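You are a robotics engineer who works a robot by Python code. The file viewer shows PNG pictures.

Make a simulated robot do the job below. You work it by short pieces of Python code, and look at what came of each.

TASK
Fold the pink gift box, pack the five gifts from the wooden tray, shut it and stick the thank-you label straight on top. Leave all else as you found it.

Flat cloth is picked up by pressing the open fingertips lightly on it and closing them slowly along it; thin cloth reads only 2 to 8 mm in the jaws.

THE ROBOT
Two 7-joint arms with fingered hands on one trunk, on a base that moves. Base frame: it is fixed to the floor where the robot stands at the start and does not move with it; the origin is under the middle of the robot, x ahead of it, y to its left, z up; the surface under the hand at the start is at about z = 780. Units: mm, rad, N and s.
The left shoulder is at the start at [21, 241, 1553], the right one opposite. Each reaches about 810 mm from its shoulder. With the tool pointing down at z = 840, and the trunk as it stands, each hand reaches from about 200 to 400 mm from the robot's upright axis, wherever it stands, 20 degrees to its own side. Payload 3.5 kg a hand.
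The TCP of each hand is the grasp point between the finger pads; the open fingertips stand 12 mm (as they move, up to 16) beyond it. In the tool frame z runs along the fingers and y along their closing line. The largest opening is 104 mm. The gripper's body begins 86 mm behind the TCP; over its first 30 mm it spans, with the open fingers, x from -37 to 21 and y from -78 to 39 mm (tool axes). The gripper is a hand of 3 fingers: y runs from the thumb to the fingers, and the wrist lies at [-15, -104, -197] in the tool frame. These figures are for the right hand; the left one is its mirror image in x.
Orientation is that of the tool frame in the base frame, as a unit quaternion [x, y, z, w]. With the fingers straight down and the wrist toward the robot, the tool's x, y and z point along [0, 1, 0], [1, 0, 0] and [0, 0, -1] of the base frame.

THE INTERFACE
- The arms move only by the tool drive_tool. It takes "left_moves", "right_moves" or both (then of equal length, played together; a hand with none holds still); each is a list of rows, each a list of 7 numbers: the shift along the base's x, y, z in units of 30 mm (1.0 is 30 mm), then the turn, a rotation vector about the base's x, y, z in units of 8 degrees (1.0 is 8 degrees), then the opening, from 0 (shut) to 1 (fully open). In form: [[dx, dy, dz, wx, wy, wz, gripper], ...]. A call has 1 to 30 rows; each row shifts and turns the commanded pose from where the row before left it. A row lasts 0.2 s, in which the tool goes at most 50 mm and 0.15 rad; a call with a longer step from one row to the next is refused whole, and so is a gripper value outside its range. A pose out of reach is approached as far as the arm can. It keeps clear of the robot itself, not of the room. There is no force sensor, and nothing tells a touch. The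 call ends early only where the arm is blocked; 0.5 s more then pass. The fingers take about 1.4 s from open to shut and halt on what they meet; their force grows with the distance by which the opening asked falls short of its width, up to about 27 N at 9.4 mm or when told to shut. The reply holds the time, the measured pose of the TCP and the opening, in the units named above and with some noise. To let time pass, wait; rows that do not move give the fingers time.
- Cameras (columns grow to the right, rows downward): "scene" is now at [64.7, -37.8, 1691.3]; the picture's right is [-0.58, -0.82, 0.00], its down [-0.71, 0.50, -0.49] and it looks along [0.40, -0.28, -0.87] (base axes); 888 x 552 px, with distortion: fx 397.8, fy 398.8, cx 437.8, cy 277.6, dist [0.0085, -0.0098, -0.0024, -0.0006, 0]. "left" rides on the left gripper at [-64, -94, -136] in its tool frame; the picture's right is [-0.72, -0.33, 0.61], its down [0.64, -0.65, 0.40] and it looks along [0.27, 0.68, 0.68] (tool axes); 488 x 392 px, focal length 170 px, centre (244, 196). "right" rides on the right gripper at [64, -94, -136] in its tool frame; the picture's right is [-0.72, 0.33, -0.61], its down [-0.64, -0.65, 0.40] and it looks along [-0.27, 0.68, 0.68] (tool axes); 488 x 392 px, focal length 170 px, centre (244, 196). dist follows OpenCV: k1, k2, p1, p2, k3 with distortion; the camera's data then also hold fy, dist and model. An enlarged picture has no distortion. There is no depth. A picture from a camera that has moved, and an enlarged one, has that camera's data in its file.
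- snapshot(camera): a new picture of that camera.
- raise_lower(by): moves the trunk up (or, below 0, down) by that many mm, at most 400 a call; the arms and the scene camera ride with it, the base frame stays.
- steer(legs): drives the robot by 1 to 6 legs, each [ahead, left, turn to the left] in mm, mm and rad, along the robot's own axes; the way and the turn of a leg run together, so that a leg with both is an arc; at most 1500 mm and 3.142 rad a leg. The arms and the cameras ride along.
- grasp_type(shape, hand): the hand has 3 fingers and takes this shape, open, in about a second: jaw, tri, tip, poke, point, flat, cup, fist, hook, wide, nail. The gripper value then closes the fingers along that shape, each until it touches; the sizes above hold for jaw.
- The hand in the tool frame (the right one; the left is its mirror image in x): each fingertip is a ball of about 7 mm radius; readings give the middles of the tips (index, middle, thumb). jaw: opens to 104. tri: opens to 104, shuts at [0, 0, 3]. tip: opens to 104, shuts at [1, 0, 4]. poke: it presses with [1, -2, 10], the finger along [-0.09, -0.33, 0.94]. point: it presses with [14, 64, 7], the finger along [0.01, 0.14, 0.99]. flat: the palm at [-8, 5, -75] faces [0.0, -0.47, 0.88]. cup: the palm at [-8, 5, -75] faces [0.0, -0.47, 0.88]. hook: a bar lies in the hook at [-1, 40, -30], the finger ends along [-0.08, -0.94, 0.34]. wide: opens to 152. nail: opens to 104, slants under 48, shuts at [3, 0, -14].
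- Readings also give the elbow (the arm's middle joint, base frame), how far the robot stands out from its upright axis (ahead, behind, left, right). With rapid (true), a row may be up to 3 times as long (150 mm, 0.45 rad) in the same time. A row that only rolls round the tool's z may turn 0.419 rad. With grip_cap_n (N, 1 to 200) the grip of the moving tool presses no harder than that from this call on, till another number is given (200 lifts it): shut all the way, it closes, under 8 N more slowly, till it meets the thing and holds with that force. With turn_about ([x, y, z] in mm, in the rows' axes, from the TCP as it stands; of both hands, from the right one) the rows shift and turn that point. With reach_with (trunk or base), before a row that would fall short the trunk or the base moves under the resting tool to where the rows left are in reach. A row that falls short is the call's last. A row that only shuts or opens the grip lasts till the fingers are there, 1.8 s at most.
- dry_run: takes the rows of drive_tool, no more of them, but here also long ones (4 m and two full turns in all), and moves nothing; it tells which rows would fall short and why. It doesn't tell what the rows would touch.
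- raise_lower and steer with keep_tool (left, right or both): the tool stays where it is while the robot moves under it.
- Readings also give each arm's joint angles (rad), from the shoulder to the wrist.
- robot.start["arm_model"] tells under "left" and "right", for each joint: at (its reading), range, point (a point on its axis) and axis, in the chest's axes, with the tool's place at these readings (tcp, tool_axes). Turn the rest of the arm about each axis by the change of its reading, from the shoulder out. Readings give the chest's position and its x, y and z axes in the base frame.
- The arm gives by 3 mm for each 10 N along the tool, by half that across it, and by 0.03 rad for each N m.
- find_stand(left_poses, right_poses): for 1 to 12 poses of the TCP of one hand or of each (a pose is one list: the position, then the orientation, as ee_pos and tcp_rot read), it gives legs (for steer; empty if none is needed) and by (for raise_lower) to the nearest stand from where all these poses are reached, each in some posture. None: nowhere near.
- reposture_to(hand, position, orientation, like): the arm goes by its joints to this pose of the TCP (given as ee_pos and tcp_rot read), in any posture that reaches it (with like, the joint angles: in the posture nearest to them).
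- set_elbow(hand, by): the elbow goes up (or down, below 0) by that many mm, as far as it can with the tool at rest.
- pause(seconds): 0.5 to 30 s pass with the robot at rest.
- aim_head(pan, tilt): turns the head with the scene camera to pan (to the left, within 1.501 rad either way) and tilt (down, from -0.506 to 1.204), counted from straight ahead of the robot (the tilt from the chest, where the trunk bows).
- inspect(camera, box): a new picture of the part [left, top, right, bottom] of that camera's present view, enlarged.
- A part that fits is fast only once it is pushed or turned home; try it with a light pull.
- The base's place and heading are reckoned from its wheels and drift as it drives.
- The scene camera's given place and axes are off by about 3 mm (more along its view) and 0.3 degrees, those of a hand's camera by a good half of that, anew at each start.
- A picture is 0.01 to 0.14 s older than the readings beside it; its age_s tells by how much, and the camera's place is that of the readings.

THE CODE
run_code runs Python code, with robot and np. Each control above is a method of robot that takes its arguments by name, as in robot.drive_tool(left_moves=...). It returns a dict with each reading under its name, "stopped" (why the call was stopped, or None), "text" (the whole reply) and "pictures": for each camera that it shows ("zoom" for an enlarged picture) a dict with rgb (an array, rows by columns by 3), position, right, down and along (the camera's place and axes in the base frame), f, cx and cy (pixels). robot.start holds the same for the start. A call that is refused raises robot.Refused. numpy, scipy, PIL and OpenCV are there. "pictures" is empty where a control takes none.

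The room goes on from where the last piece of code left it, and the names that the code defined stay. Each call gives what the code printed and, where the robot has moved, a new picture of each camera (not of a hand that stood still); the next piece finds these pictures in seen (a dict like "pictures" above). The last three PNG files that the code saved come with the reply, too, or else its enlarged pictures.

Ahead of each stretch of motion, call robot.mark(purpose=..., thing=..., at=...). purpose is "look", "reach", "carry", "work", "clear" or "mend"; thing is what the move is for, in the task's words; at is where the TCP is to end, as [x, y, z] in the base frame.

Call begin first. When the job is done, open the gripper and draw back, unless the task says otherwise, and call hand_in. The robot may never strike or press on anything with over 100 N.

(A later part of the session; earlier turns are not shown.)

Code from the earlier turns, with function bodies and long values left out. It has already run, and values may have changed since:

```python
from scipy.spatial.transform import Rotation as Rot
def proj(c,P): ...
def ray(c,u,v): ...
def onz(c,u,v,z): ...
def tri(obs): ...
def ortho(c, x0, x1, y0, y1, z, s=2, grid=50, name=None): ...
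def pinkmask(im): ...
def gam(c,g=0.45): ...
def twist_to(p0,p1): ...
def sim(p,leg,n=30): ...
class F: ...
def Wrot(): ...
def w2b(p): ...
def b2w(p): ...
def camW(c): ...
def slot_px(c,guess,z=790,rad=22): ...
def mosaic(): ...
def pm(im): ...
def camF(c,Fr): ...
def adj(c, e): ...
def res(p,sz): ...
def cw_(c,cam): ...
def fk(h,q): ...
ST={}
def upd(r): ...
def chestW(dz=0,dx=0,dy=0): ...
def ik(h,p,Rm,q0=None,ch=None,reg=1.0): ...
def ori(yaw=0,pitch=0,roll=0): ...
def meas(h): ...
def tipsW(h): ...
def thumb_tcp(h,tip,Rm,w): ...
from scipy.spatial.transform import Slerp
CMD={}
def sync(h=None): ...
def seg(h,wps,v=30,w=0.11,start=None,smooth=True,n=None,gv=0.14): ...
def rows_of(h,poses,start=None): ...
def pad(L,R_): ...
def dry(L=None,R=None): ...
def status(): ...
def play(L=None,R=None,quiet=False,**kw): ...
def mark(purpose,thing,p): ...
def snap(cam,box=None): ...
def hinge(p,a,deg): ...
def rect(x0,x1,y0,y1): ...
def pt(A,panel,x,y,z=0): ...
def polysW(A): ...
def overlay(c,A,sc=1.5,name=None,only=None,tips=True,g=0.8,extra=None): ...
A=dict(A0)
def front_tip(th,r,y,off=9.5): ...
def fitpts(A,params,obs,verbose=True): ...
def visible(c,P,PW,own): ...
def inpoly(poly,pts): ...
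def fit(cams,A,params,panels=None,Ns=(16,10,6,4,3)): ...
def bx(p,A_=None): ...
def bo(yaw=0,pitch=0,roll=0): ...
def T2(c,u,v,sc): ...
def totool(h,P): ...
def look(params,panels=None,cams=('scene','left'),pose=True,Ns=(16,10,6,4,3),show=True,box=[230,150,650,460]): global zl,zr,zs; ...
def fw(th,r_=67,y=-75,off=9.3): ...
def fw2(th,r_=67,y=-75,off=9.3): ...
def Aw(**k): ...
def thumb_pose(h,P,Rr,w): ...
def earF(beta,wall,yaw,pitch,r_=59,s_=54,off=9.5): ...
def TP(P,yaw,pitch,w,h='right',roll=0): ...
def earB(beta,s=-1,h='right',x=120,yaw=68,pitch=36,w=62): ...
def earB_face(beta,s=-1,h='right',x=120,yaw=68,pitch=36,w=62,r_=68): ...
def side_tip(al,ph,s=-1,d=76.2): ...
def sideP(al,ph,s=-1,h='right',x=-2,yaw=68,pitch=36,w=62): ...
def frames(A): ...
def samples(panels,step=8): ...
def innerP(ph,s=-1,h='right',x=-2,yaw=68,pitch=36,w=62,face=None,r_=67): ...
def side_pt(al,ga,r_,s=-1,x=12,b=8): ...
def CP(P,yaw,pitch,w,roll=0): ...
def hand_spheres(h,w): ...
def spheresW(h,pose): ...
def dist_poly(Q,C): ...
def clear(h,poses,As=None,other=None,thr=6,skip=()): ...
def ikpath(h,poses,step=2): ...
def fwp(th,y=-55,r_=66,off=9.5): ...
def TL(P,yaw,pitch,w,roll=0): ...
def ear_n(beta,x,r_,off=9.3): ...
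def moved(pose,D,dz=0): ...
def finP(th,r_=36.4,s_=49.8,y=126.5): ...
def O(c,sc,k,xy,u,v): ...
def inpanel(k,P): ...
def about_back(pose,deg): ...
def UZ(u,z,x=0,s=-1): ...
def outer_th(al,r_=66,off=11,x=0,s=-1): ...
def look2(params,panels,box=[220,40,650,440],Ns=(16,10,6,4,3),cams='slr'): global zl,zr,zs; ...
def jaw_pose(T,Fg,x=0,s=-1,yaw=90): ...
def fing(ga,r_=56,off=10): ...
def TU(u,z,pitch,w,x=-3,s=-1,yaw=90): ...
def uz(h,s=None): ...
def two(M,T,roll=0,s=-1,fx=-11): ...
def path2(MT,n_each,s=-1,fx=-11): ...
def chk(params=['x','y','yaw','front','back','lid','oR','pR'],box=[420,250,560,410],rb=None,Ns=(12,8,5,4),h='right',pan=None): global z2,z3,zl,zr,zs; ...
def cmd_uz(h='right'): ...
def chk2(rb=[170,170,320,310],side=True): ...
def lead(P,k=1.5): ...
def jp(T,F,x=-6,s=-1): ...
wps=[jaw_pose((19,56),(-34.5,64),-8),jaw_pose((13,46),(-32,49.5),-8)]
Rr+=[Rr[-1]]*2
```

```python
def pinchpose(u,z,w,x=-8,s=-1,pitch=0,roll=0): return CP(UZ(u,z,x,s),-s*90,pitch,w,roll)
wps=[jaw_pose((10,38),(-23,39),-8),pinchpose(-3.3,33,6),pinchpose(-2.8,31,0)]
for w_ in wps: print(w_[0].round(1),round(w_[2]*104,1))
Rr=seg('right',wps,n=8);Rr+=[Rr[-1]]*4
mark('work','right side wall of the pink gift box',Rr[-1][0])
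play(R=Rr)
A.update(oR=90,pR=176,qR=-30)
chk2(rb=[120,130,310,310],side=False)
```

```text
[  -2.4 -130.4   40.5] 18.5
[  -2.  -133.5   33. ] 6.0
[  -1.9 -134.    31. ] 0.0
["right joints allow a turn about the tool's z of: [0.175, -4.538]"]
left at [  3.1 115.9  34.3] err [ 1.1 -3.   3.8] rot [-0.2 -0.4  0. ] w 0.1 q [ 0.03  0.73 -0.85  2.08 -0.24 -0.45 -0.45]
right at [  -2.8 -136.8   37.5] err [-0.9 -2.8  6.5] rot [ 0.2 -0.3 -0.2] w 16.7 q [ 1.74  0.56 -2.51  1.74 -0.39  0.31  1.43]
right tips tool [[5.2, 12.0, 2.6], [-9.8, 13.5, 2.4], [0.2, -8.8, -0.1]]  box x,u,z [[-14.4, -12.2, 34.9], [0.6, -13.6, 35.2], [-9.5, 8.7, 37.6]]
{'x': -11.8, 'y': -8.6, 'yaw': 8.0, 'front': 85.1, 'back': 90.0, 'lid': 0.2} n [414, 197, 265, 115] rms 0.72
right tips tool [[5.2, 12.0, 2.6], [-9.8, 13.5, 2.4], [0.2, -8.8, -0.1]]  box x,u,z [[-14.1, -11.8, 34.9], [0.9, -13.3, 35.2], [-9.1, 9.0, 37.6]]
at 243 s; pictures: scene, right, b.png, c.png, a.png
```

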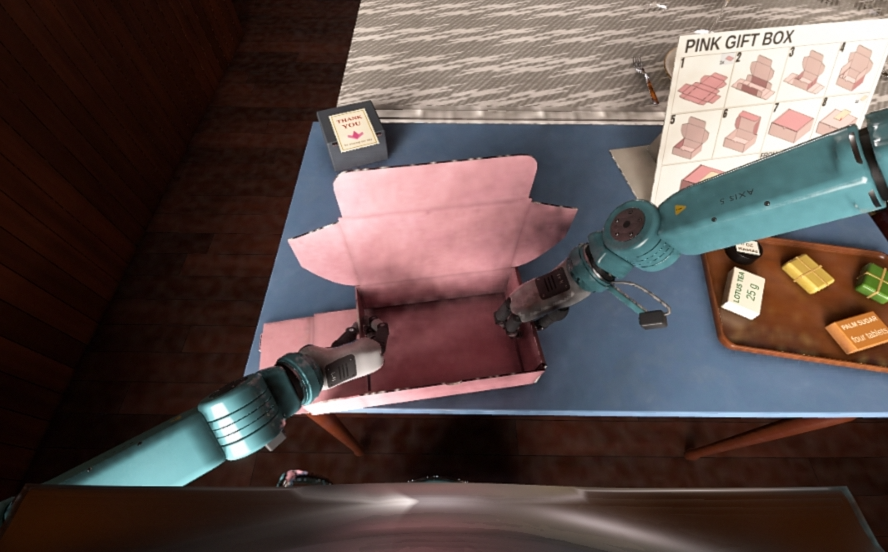

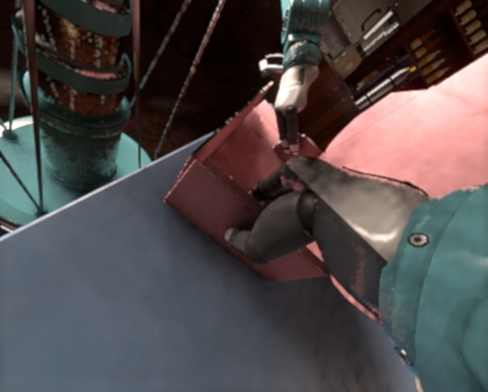

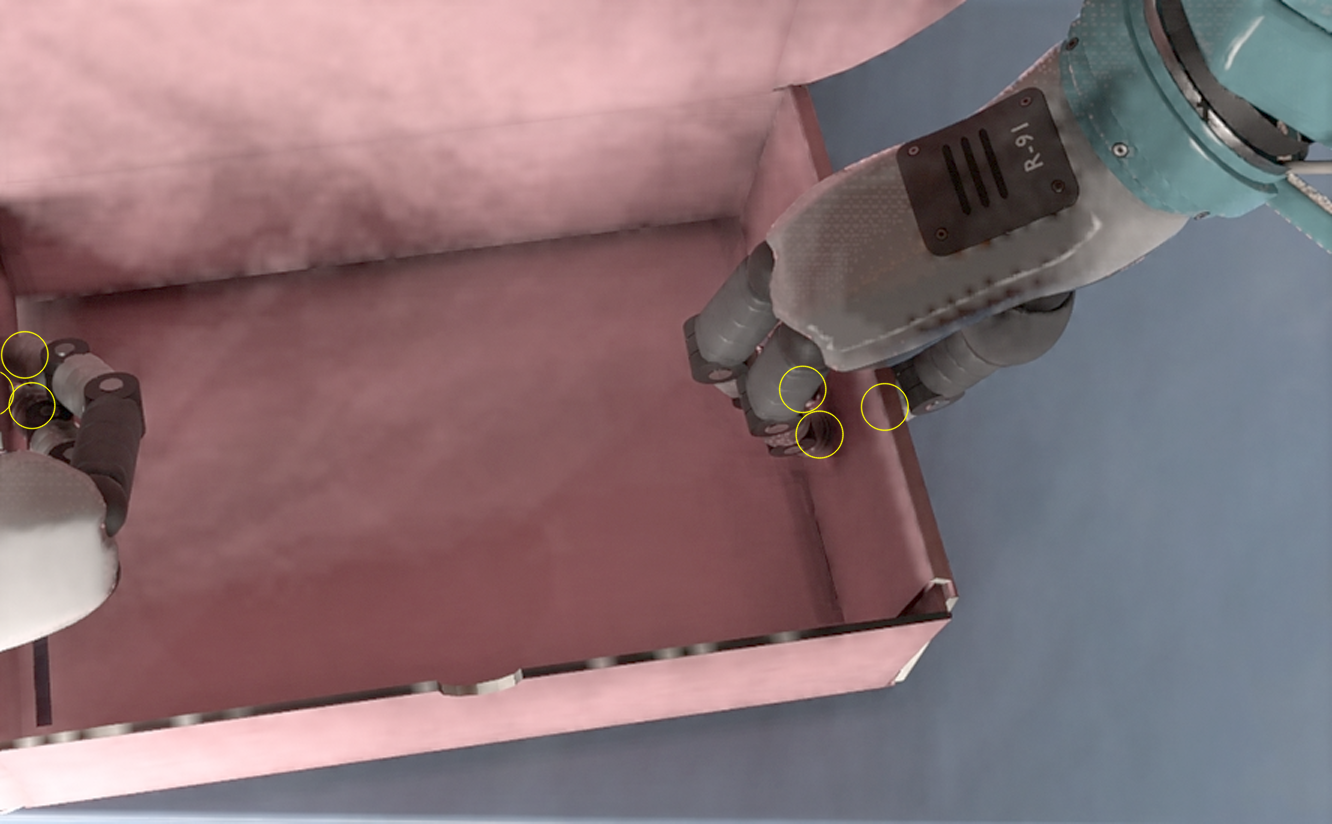

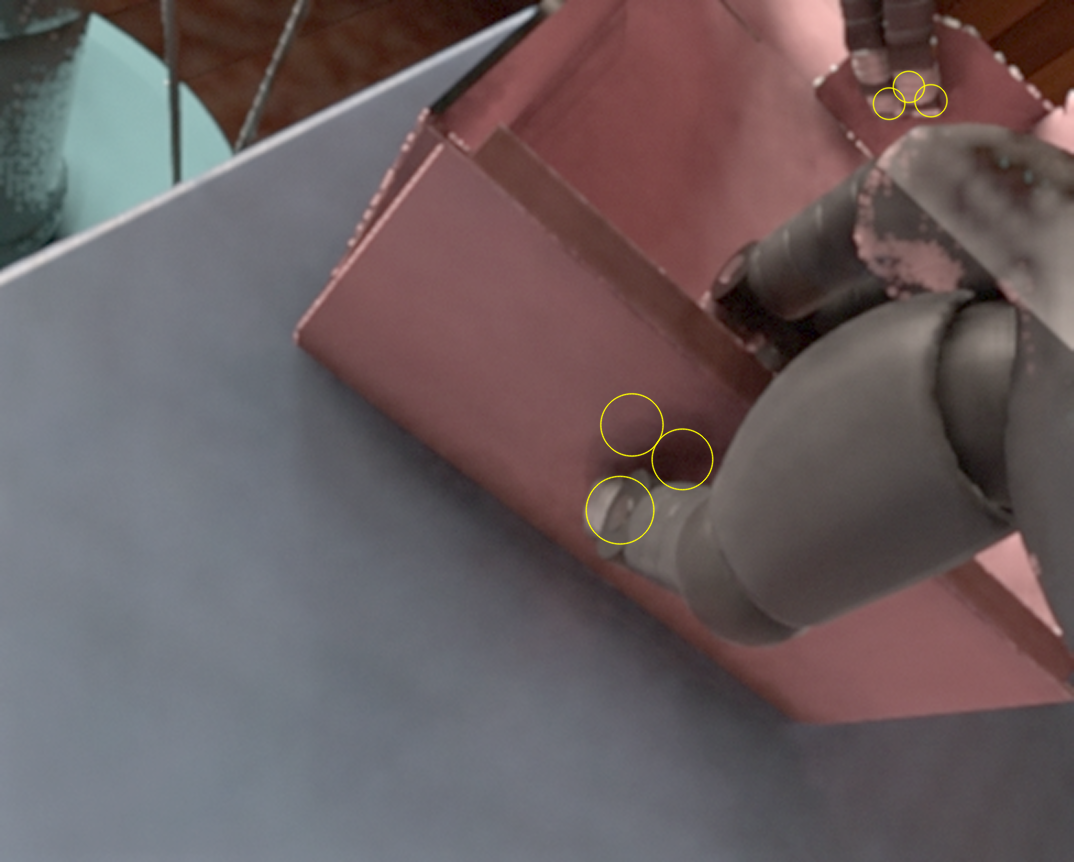

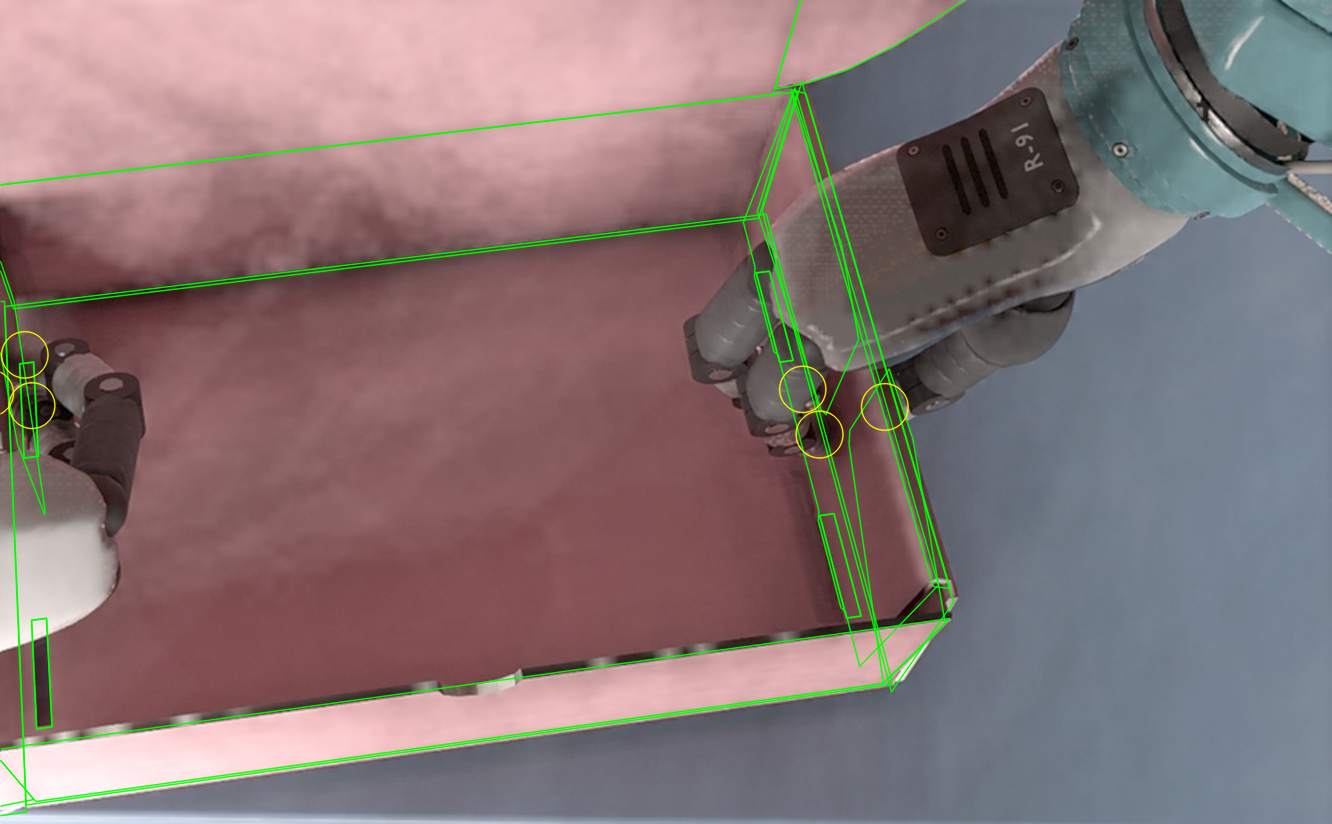

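```python
z4=snap('scene',[480,345,545,395]);z5=snap('scene',[475,262,540,312]);z6=snap('right',[175,140,235,200])
for n,c in zip('abc',(z4,z5,z6)): overlay(c,None,1.6,n+'.png',g=0.55,tips=False)
print(ST['right_width'])
```

```text
16.7
at 243 s; pictures: a.png, b.png, c.png
```

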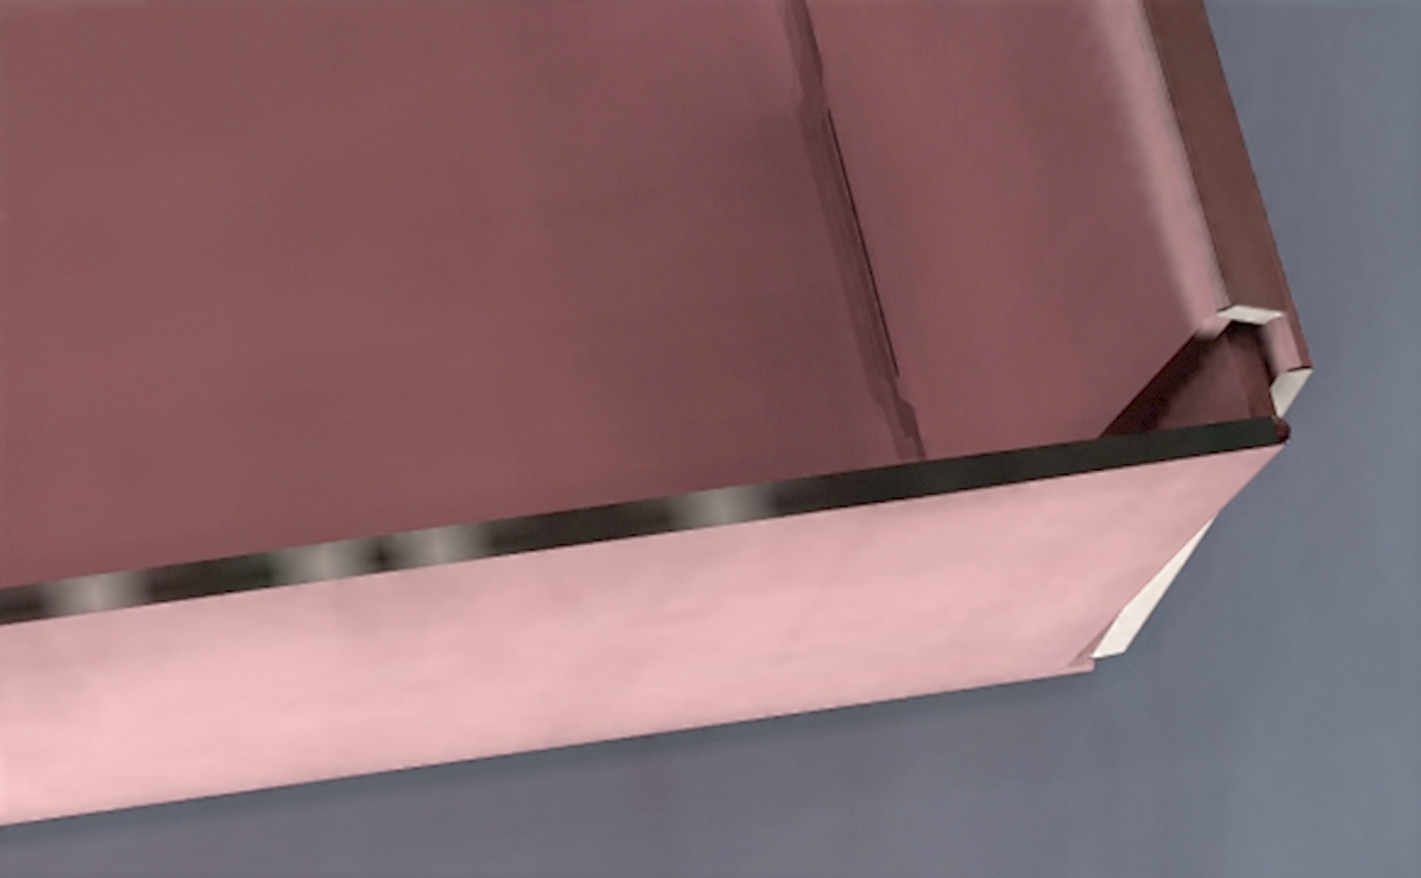

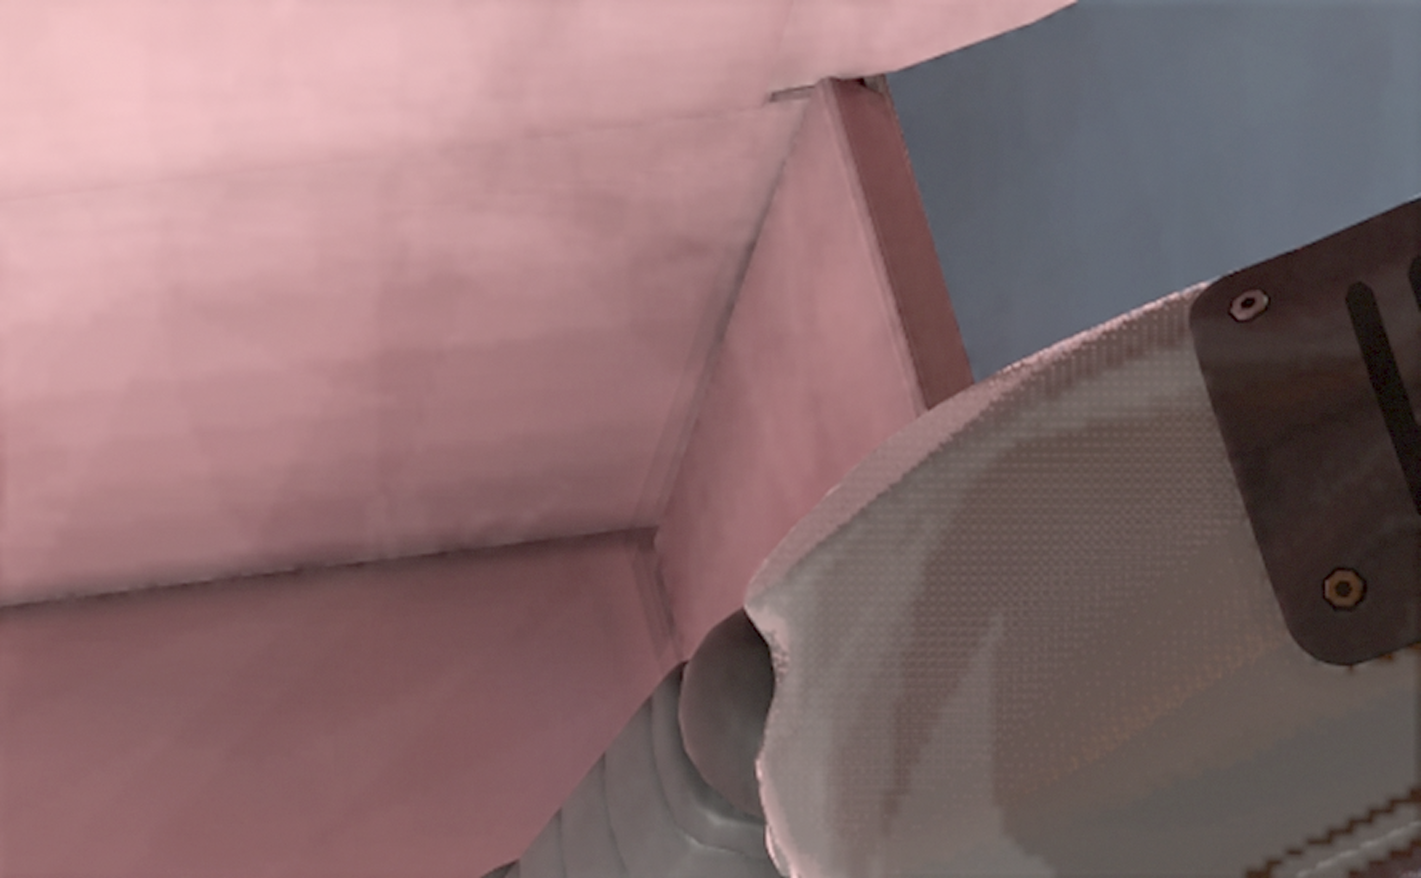

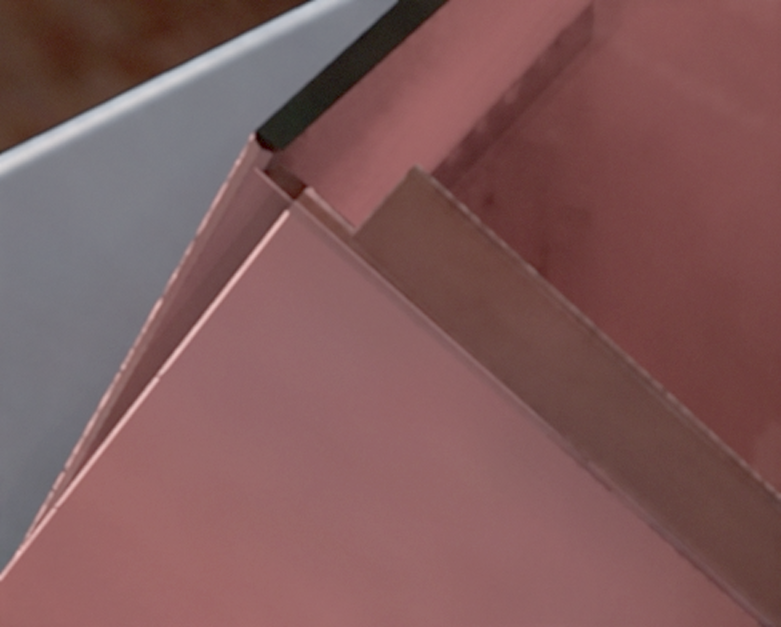

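```python
A.update(oR=90,pR=178,qR=-31)
wps=[pinchpose(-2.5,22,0,roll=-15),pinchpose(-2.5,15,0,roll=-30)]
Rr=seg('right',wps,v=5,w=0.07);Rr+=[Rr[-1]]*2
for k in (Rr[3],Rr[-1]): clear('right',[k],thr=12)
dry(R=Rr)
mark('work','top of the right side wall of the pink gift box',Rr[-1][0])
r=play(R=Rr);print(r['text'])
chk2(rb=[120,130,310,310],side=False)
```

```text
clear right 1 {'base': (7.1, 'tip', 0), 'eBR': (-0.0, 'tip', 0), 'eFR': (-9.0, 'thumb', 0), 'oR': (-4.2, 'thumb', 0), 'iR': (-6.8, 'tip', 0), 'table': (10.6, 'tip', 0)}
clear right 1 {'base': (-1.0, 'tip', 0), 'eBR': (-0.0, 'tip', 0), 'eFR': (-9.0, 'thumb', 0), 'oR': (-4.2, 'thumb', 0), 'bR': (-4.1, 'palm', 0), 'iR': (-7.1, 'tip', 0), 'table': (2.5, 'tip', 0)}
DRY 10 every row is in reach
right fingertips at the last pose, as now bent (base frame): [[680.0, -628.0, 793.0], [680.0, -615.0, 801.0], [700.0, -627.0, 798.0]]
["right joints allow a turn about the tool's z of: [4.014, -0.175]"]
left at [  3.1 116.1  34.3] err [ 1.1 -2.8  3.8] rot [-0.2 -0.4  0. ] w 0.1 q [ 0.03  0.73 -0.85  2.07 -0.24 -0.45 -0.45]
right at [  -2.  -135.4   23.5] err [ 0.3 -1.4  8.5] rot [ 0.1 -0.4 -0.1] w 15.7 q [ 1.57  0.75 -2.47  2.   -0.62 -0.31  1.09]
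clock: 245.4
left_ee_pos: [447.6, -566.0, 816.3]
left_tcp_rot: [0.67, 0.579, 0.35, -0.305]
left_width: 0.1
left_shape: jaw
left_fingertips: [[-6.5, 4.0, 4.2], [11.4, 3.8, 3.9], [0.2, -7.6, 1.8]]
left_joint angles: [0.033, 0.733, -0.855, 2.073, -0.237, -0.45, -0.45]
left_elbow: [72.4, -814.1, 1000.7]
right_ee_pos: [692.0, -625.7, 805.5]
right_tcp_rot: [-0.654, 0.71, 0.178, 0.193]
right_width: 15.7
right_shape: jaw
right_fingertips: [[4.6, 9.4, 2.3], [-10.9, 11.0, 1.2], [-2.2, -7.5, -0.9]]
right_joint angles: [1.566, 0.754, -2.473, 2.0, -0.616, -0.314, 1.091]
right_elbow: [960.5, -786.0, 1194.0]
right joints allow a turn about the tool's z of: [4.014, -0.175]
trunk travel left (down, up): [-337.0, 417.0]
robot x, y, heading: [473.4, -965.0, 1.344]
stands out: [405.0, 240.0, 500.0, 511.0]
chest position: [483.7, -931.6, 1242.7]
chest axes: [[0.2195, 0.9706, -0.0985], [-0.9754, 0.2205, -0.0001], [0.0217, 0.0961, 0.9951]]
head pan, tilt: [0.002, 1.019]
right tips tool [[4.6, 9.4, 2.3], [-10.9, 11.0, 1.2], [-2.2, -7.5, -0.9]]  box x,u,z [[-10.7, -10.5, 19.2], [2.1, -12.1, 28.0], [-6.5, 6.4, 25.4]]
{'x': -12.2, 'y': -8.8, 'yaw': 8.1, 'front': 85.3, 'back': 89.2, 'lid': 1.0} n [426, 203, 266, 131] rms 0.81
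right tips tool [[4.6, 9.4, 2.3], [-10.9, 11.0, 1.2], [-2.2, -7.5, -0.9]]  box x,u,z [[-10.5, -10.6, 19.2], [2.4, -12.2, 28.0], [-6.3, 6.3, 25.4]]
at 245 s; pictures: scene, right, b.png, c.png, a.png
```

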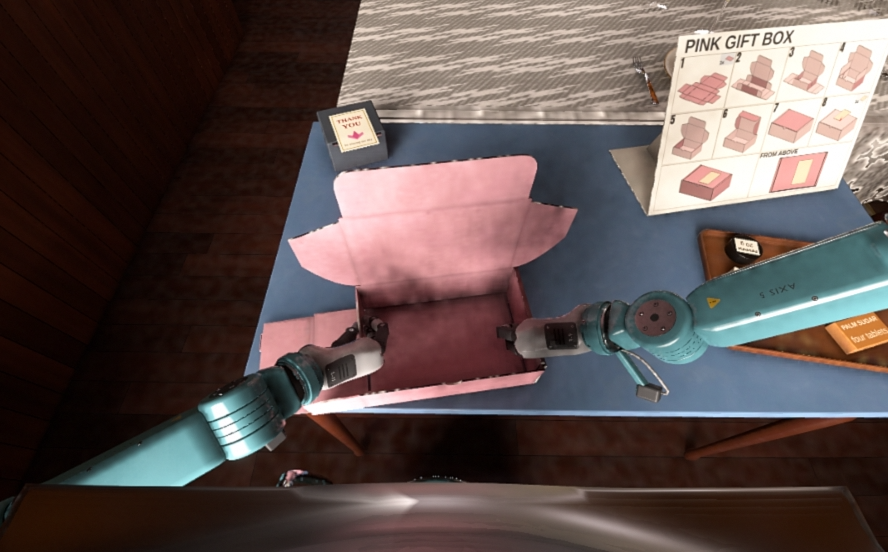

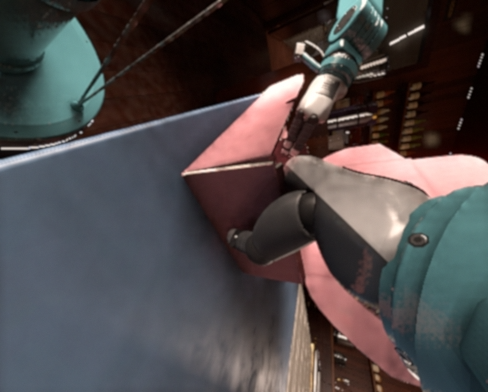

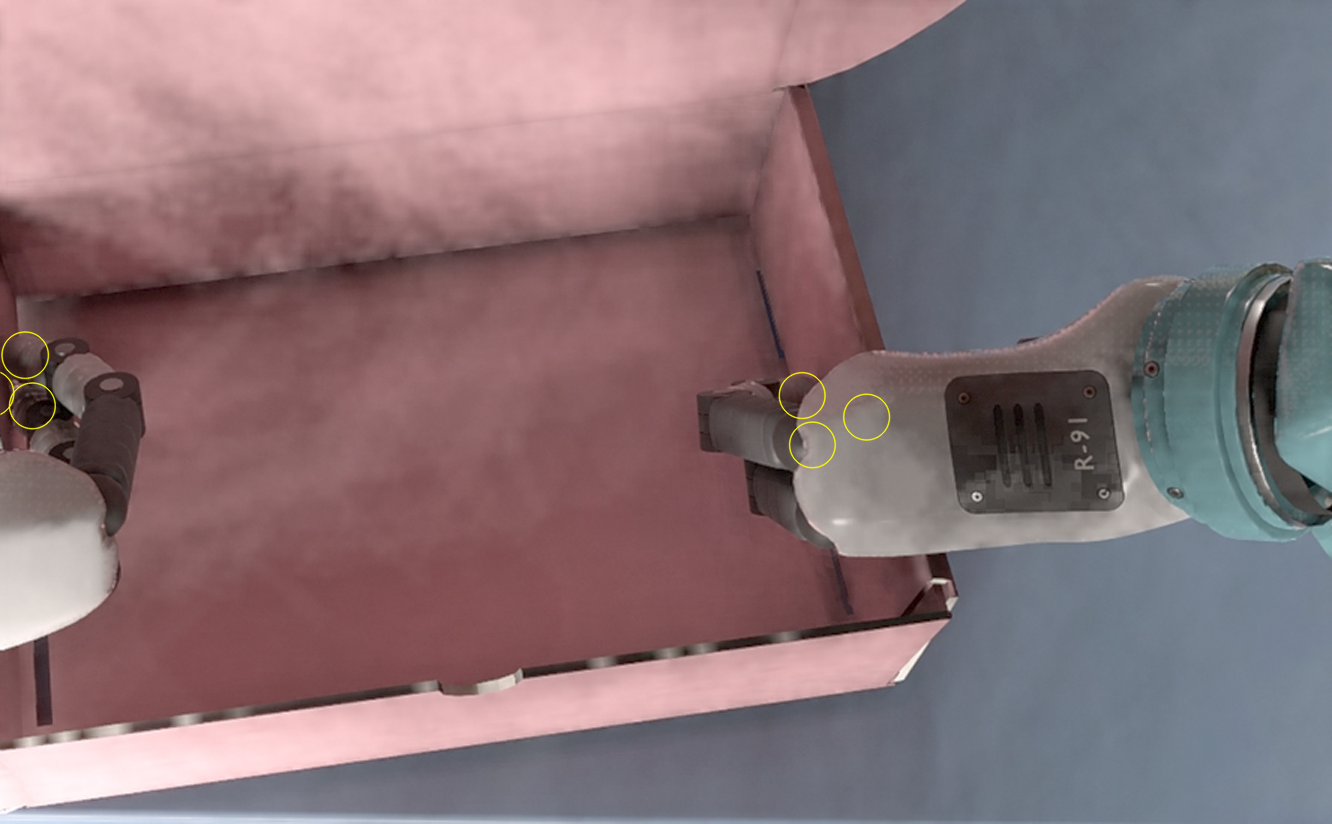

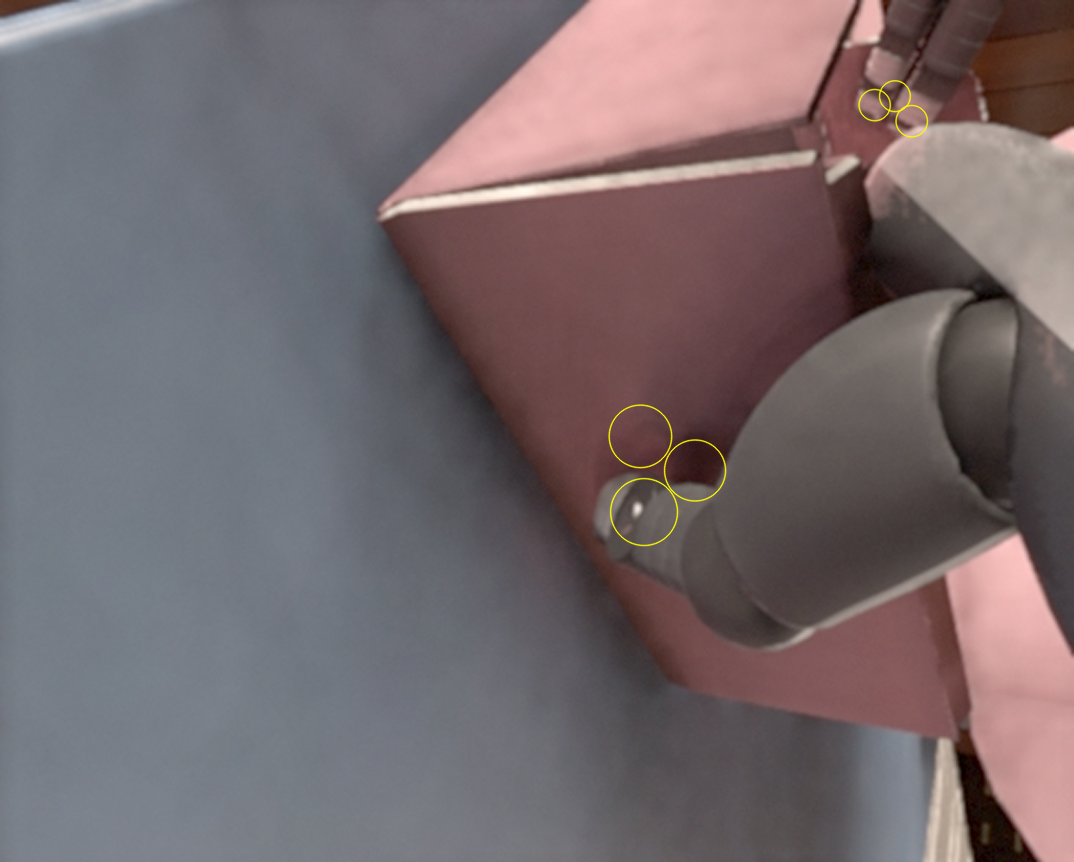

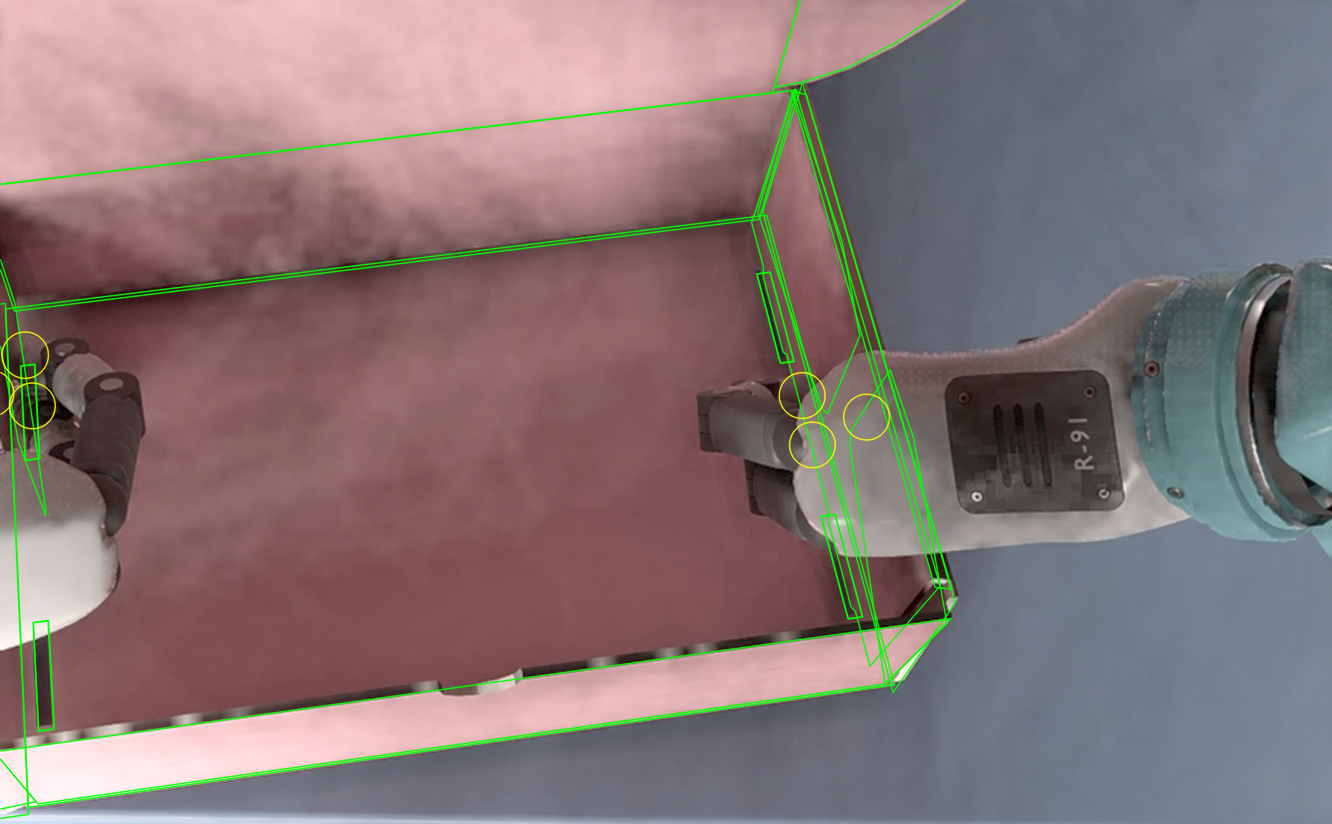

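```python
z4=snap('right',[260,140,340,220]);z5=snap('scene',[475,262,545,332]);z6=snap('left',[120,40,220,140])
for n,c in zip('abc',(z4,z5,z6)): overlay(c,None,1.8 if n!='b' else 1.4,n+'.png',g=0.5 if n!='c' else 0.9,tips=False)
```

```text
at 245 s; pictures: a.png, b.png, c.png
```

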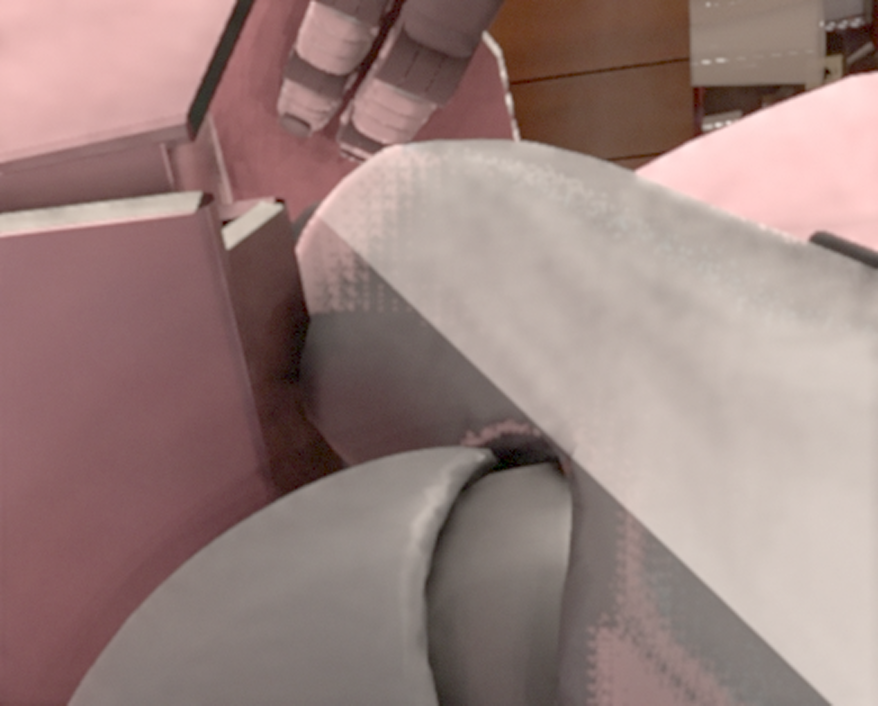

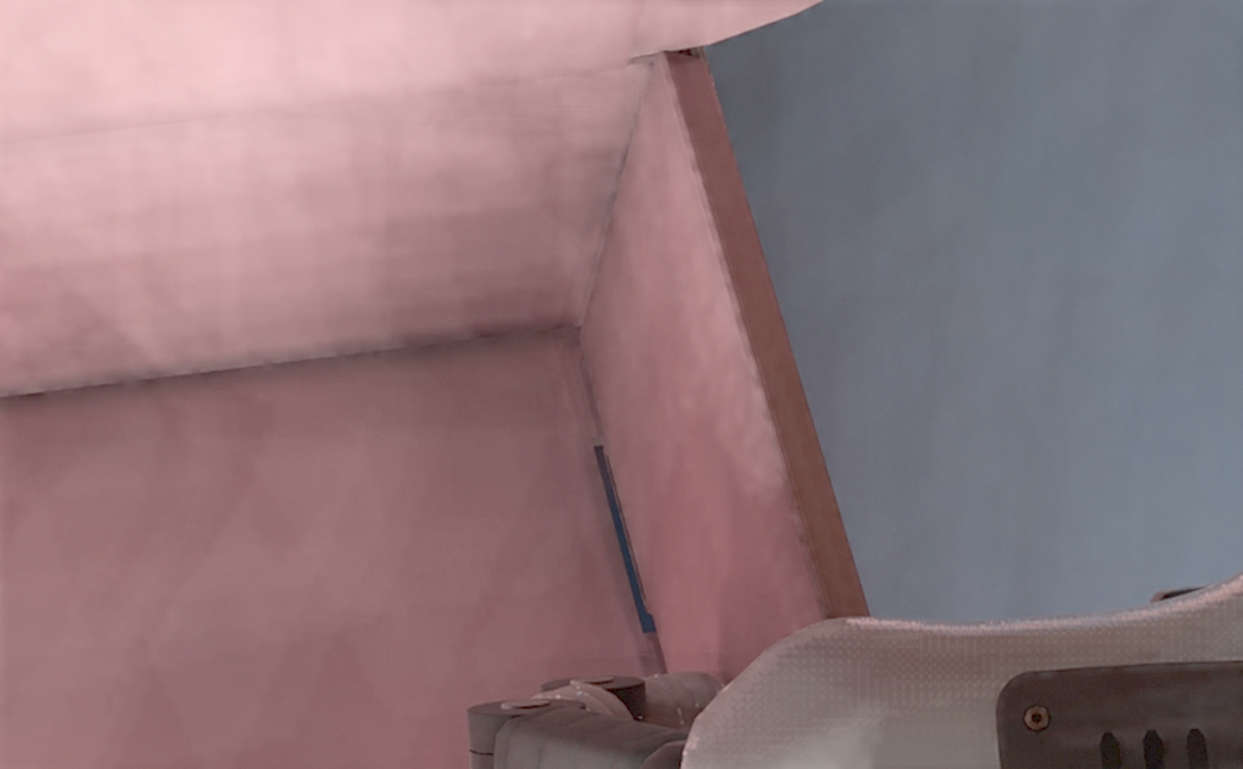

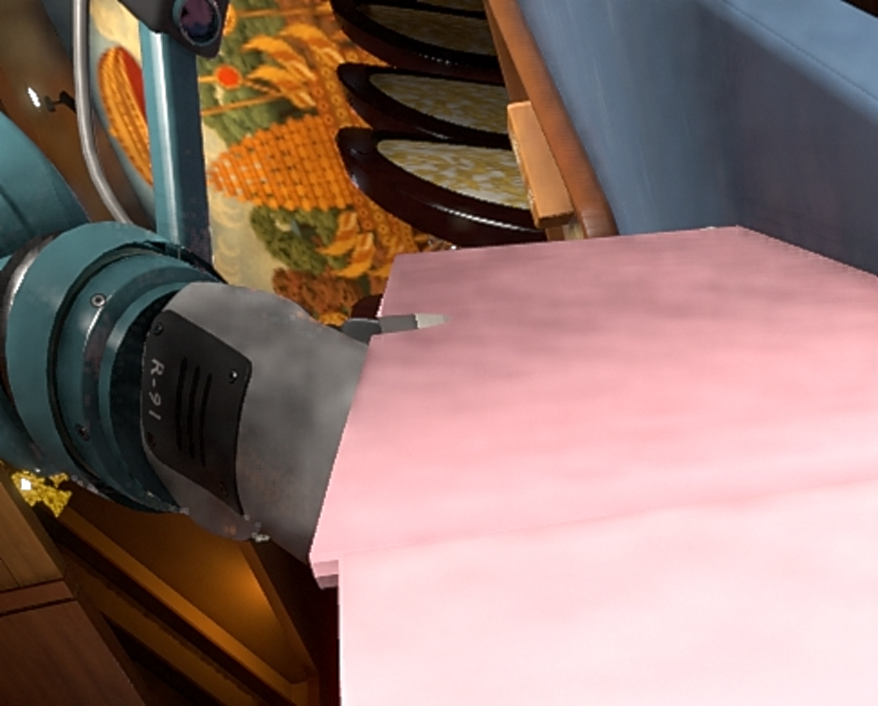

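```python
wps=[pinchpose(-2.5,12,0,roll=-32,pitch=-1),pinchpose(-2.5,10,0,roll=-35,pitch=-3.5)]
Rr=seg('right',wps,n=6);Rr+=[Rr[-1]]*2
mark('work','top of the right side wall of the pink gift box',Rr[-1][0])
r=play(R=Rr);uz('right')
z4=snap('right',[260,140,340,220]);z5=snap('scene',[475,262,545,332]);z6=snap('scene',[485,335,555,395])
for n,c in zip('abc',(z4,z5,z6)): overlay(c,None,1.8 if n=='a' else 1.4,n+'.png',g=0.5,tips=False)
```

```text
["right joints allow a turn about the tool's z of: [4.189, -0.349]"]
left at [  3.1 116.   34.3] err [ 1.1 -2.9  3.8] rot [-0.2 -0.4  0. ] w 0.1 q [ 0.04  0.73 -0.85  2.08 -0.24 -0.45 -0.45]
right at [  -2.2 -134.6   19.1] err [ 0.3 -0.4  9.1] rot [ 0.4 -0.4 -0.1] w 15.4 q [ 1.49  0.78 -2.41  2.04 -0.48 -0.42  0.83]
right tips tool [[3.6, 9.8, 1.8], [-10.9, 11.0, 1.2], [-2.2, -7.5, -0.9]]  box x,u,z [[-9.6, -11.6, 15.0], [1.8, -13.3, 23.8], [-6.5, 5.4, 21.5]]
at 247 s; pictures: scene, right, a.png, b.png, c.png
```

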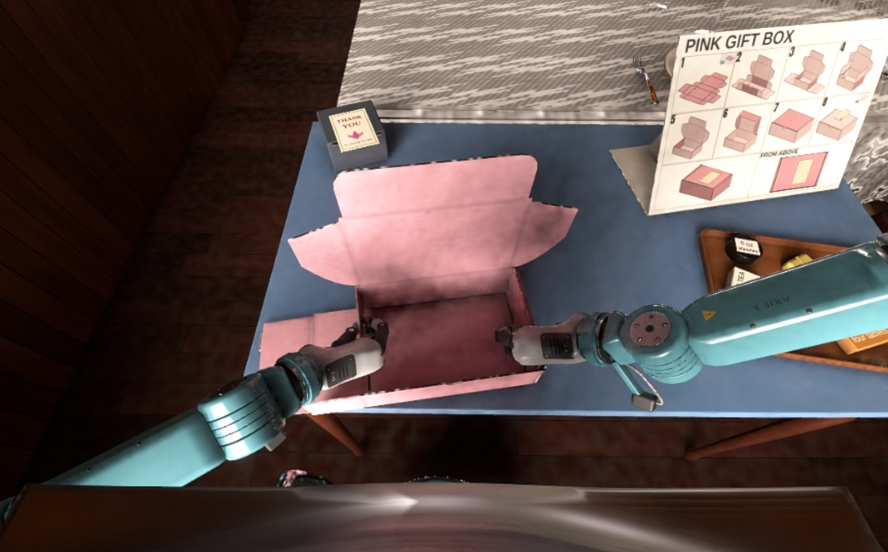

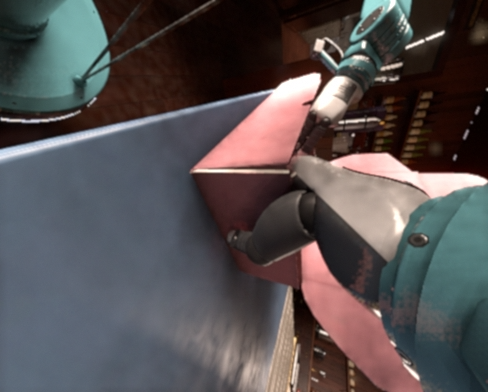

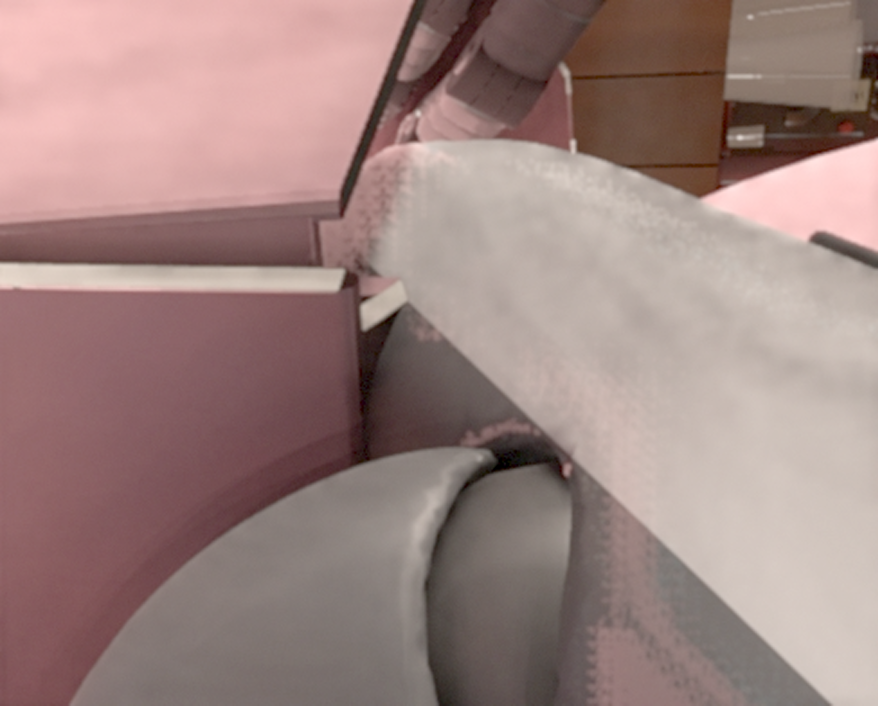

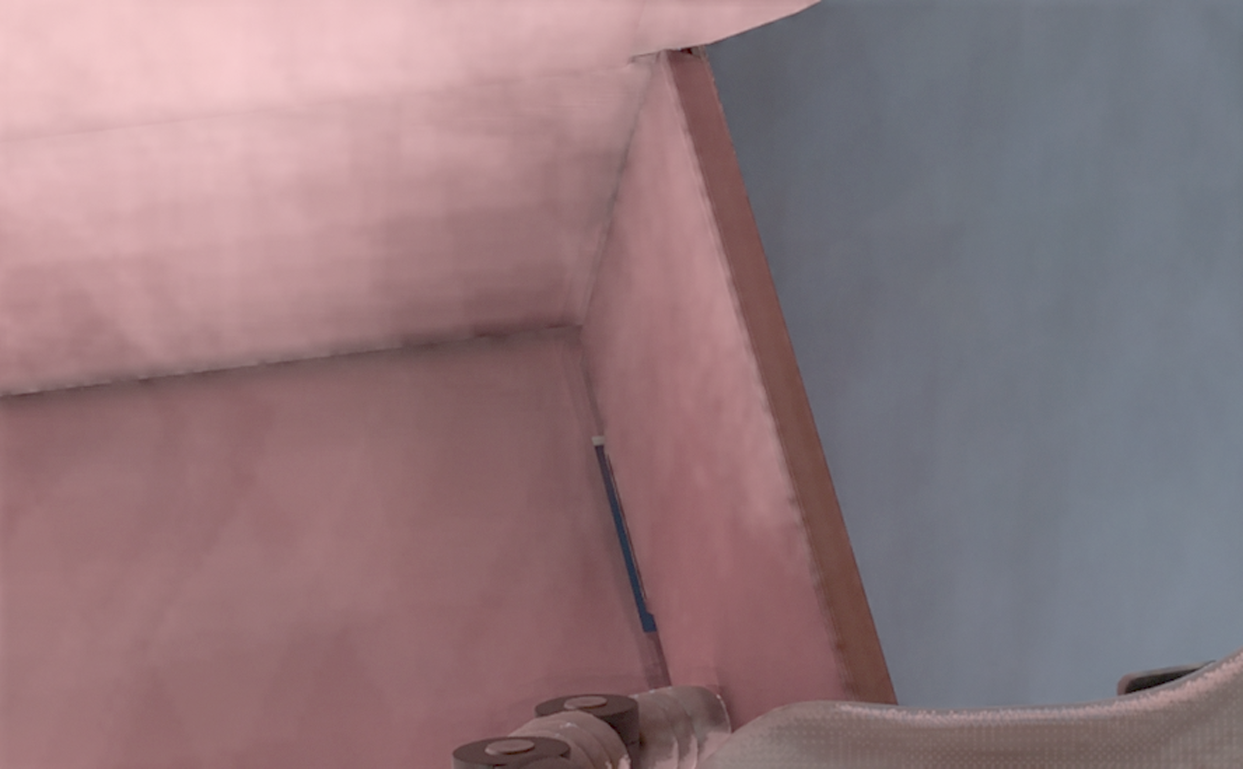

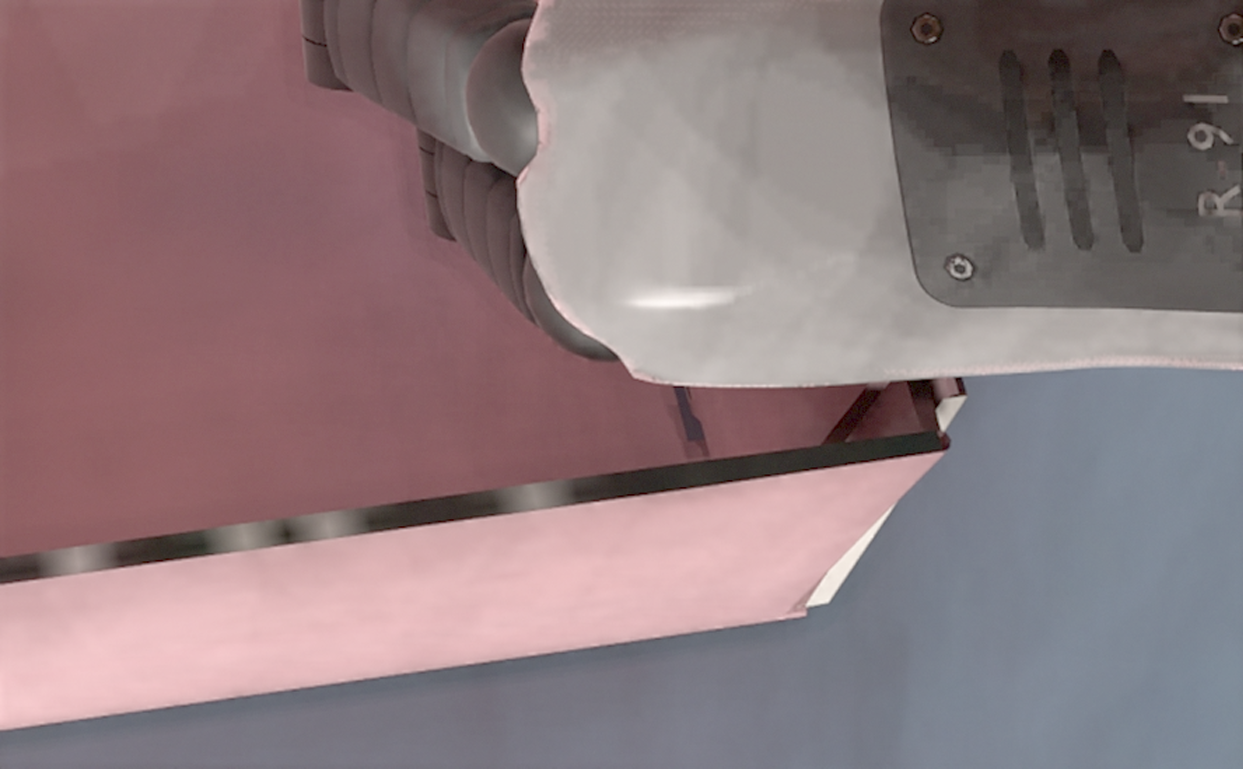

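```python
A.update(oR=90,pR=179,qR=-41)
p0,R0,g0=CMD['left'];print(p0.round(1),(Rot.from_matrix(bo(0).T@R0).as_euler('zyx',degrees=True)).round(1))
def TLu(x,u,z,yaw,pitch,w=0,s=-1,roll=0): return TP(UZ(u,z,x,s),yaw,pitch,w,'left',roll)
def slerpR(Ra,Rb,k): return Slerp([0,1],Rot.from_matrix([Ra,Rb]))(k).as_matrix()
Pt=TLu(38,-2.5,96,-68,15)
pm=meas('left')[0]
La=seg('left',[(pm,R0,22/104)],n=3)+[(pm,R0,22/104)]
Lb=seg('left',[(pm+[-6,0,48],slerpR(R0,Pt[1],0.12),22/104),(bx([5,95,118]),slerpR(R0,Pt[1],0.45),12/104),(bx([22,-30,128]),slerpR(R0,Pt[1],0.85),0),(Pt[0]+[0,12,14],Pt[1],0),(*Pt,12)],start=La[-1],v=32)
Ll=La+Lb+[Lb[-1]]
Rr=seg('right',[pinchpose(-2.5,13,0,roll=-24)],n=5)
print(len(Ll))
clear('left',Lb,other=Rr[-1:],thr=14)
dry(L=Ll,R=Rr)
```

```text
[  2.  118.9  30.5] [ 92.5  -2.9 -54.9]
19
clear left 14 {'eBL': (6.4, 'tip', 0), 'lid': (8.3, 'mcp', 11), 'dR': (7.9, 'mcp', 12), 'bR': (3.5, 'thumb', 13), 'iR': (2.7, 'thumb', 13), 'eBR': (11.7, 'thumb', 13), 'oR': (6.9, 'thumb', 13)}
DRY 19 every row is in reach
left fingertips at the last pose, as now bent (base frame): [[708.0, -582.0, 878.0], [703.0, -566.0, 878.0], [696.0, -580.0, 877.0]]
right fingertips at the last pose, as now bent (base frame): [[682.0, -628.0, 792.0], [682.0, -615.0, 799.0], [700.0, -625.0, 796.0]]
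at 247 s; pictures: scene
```

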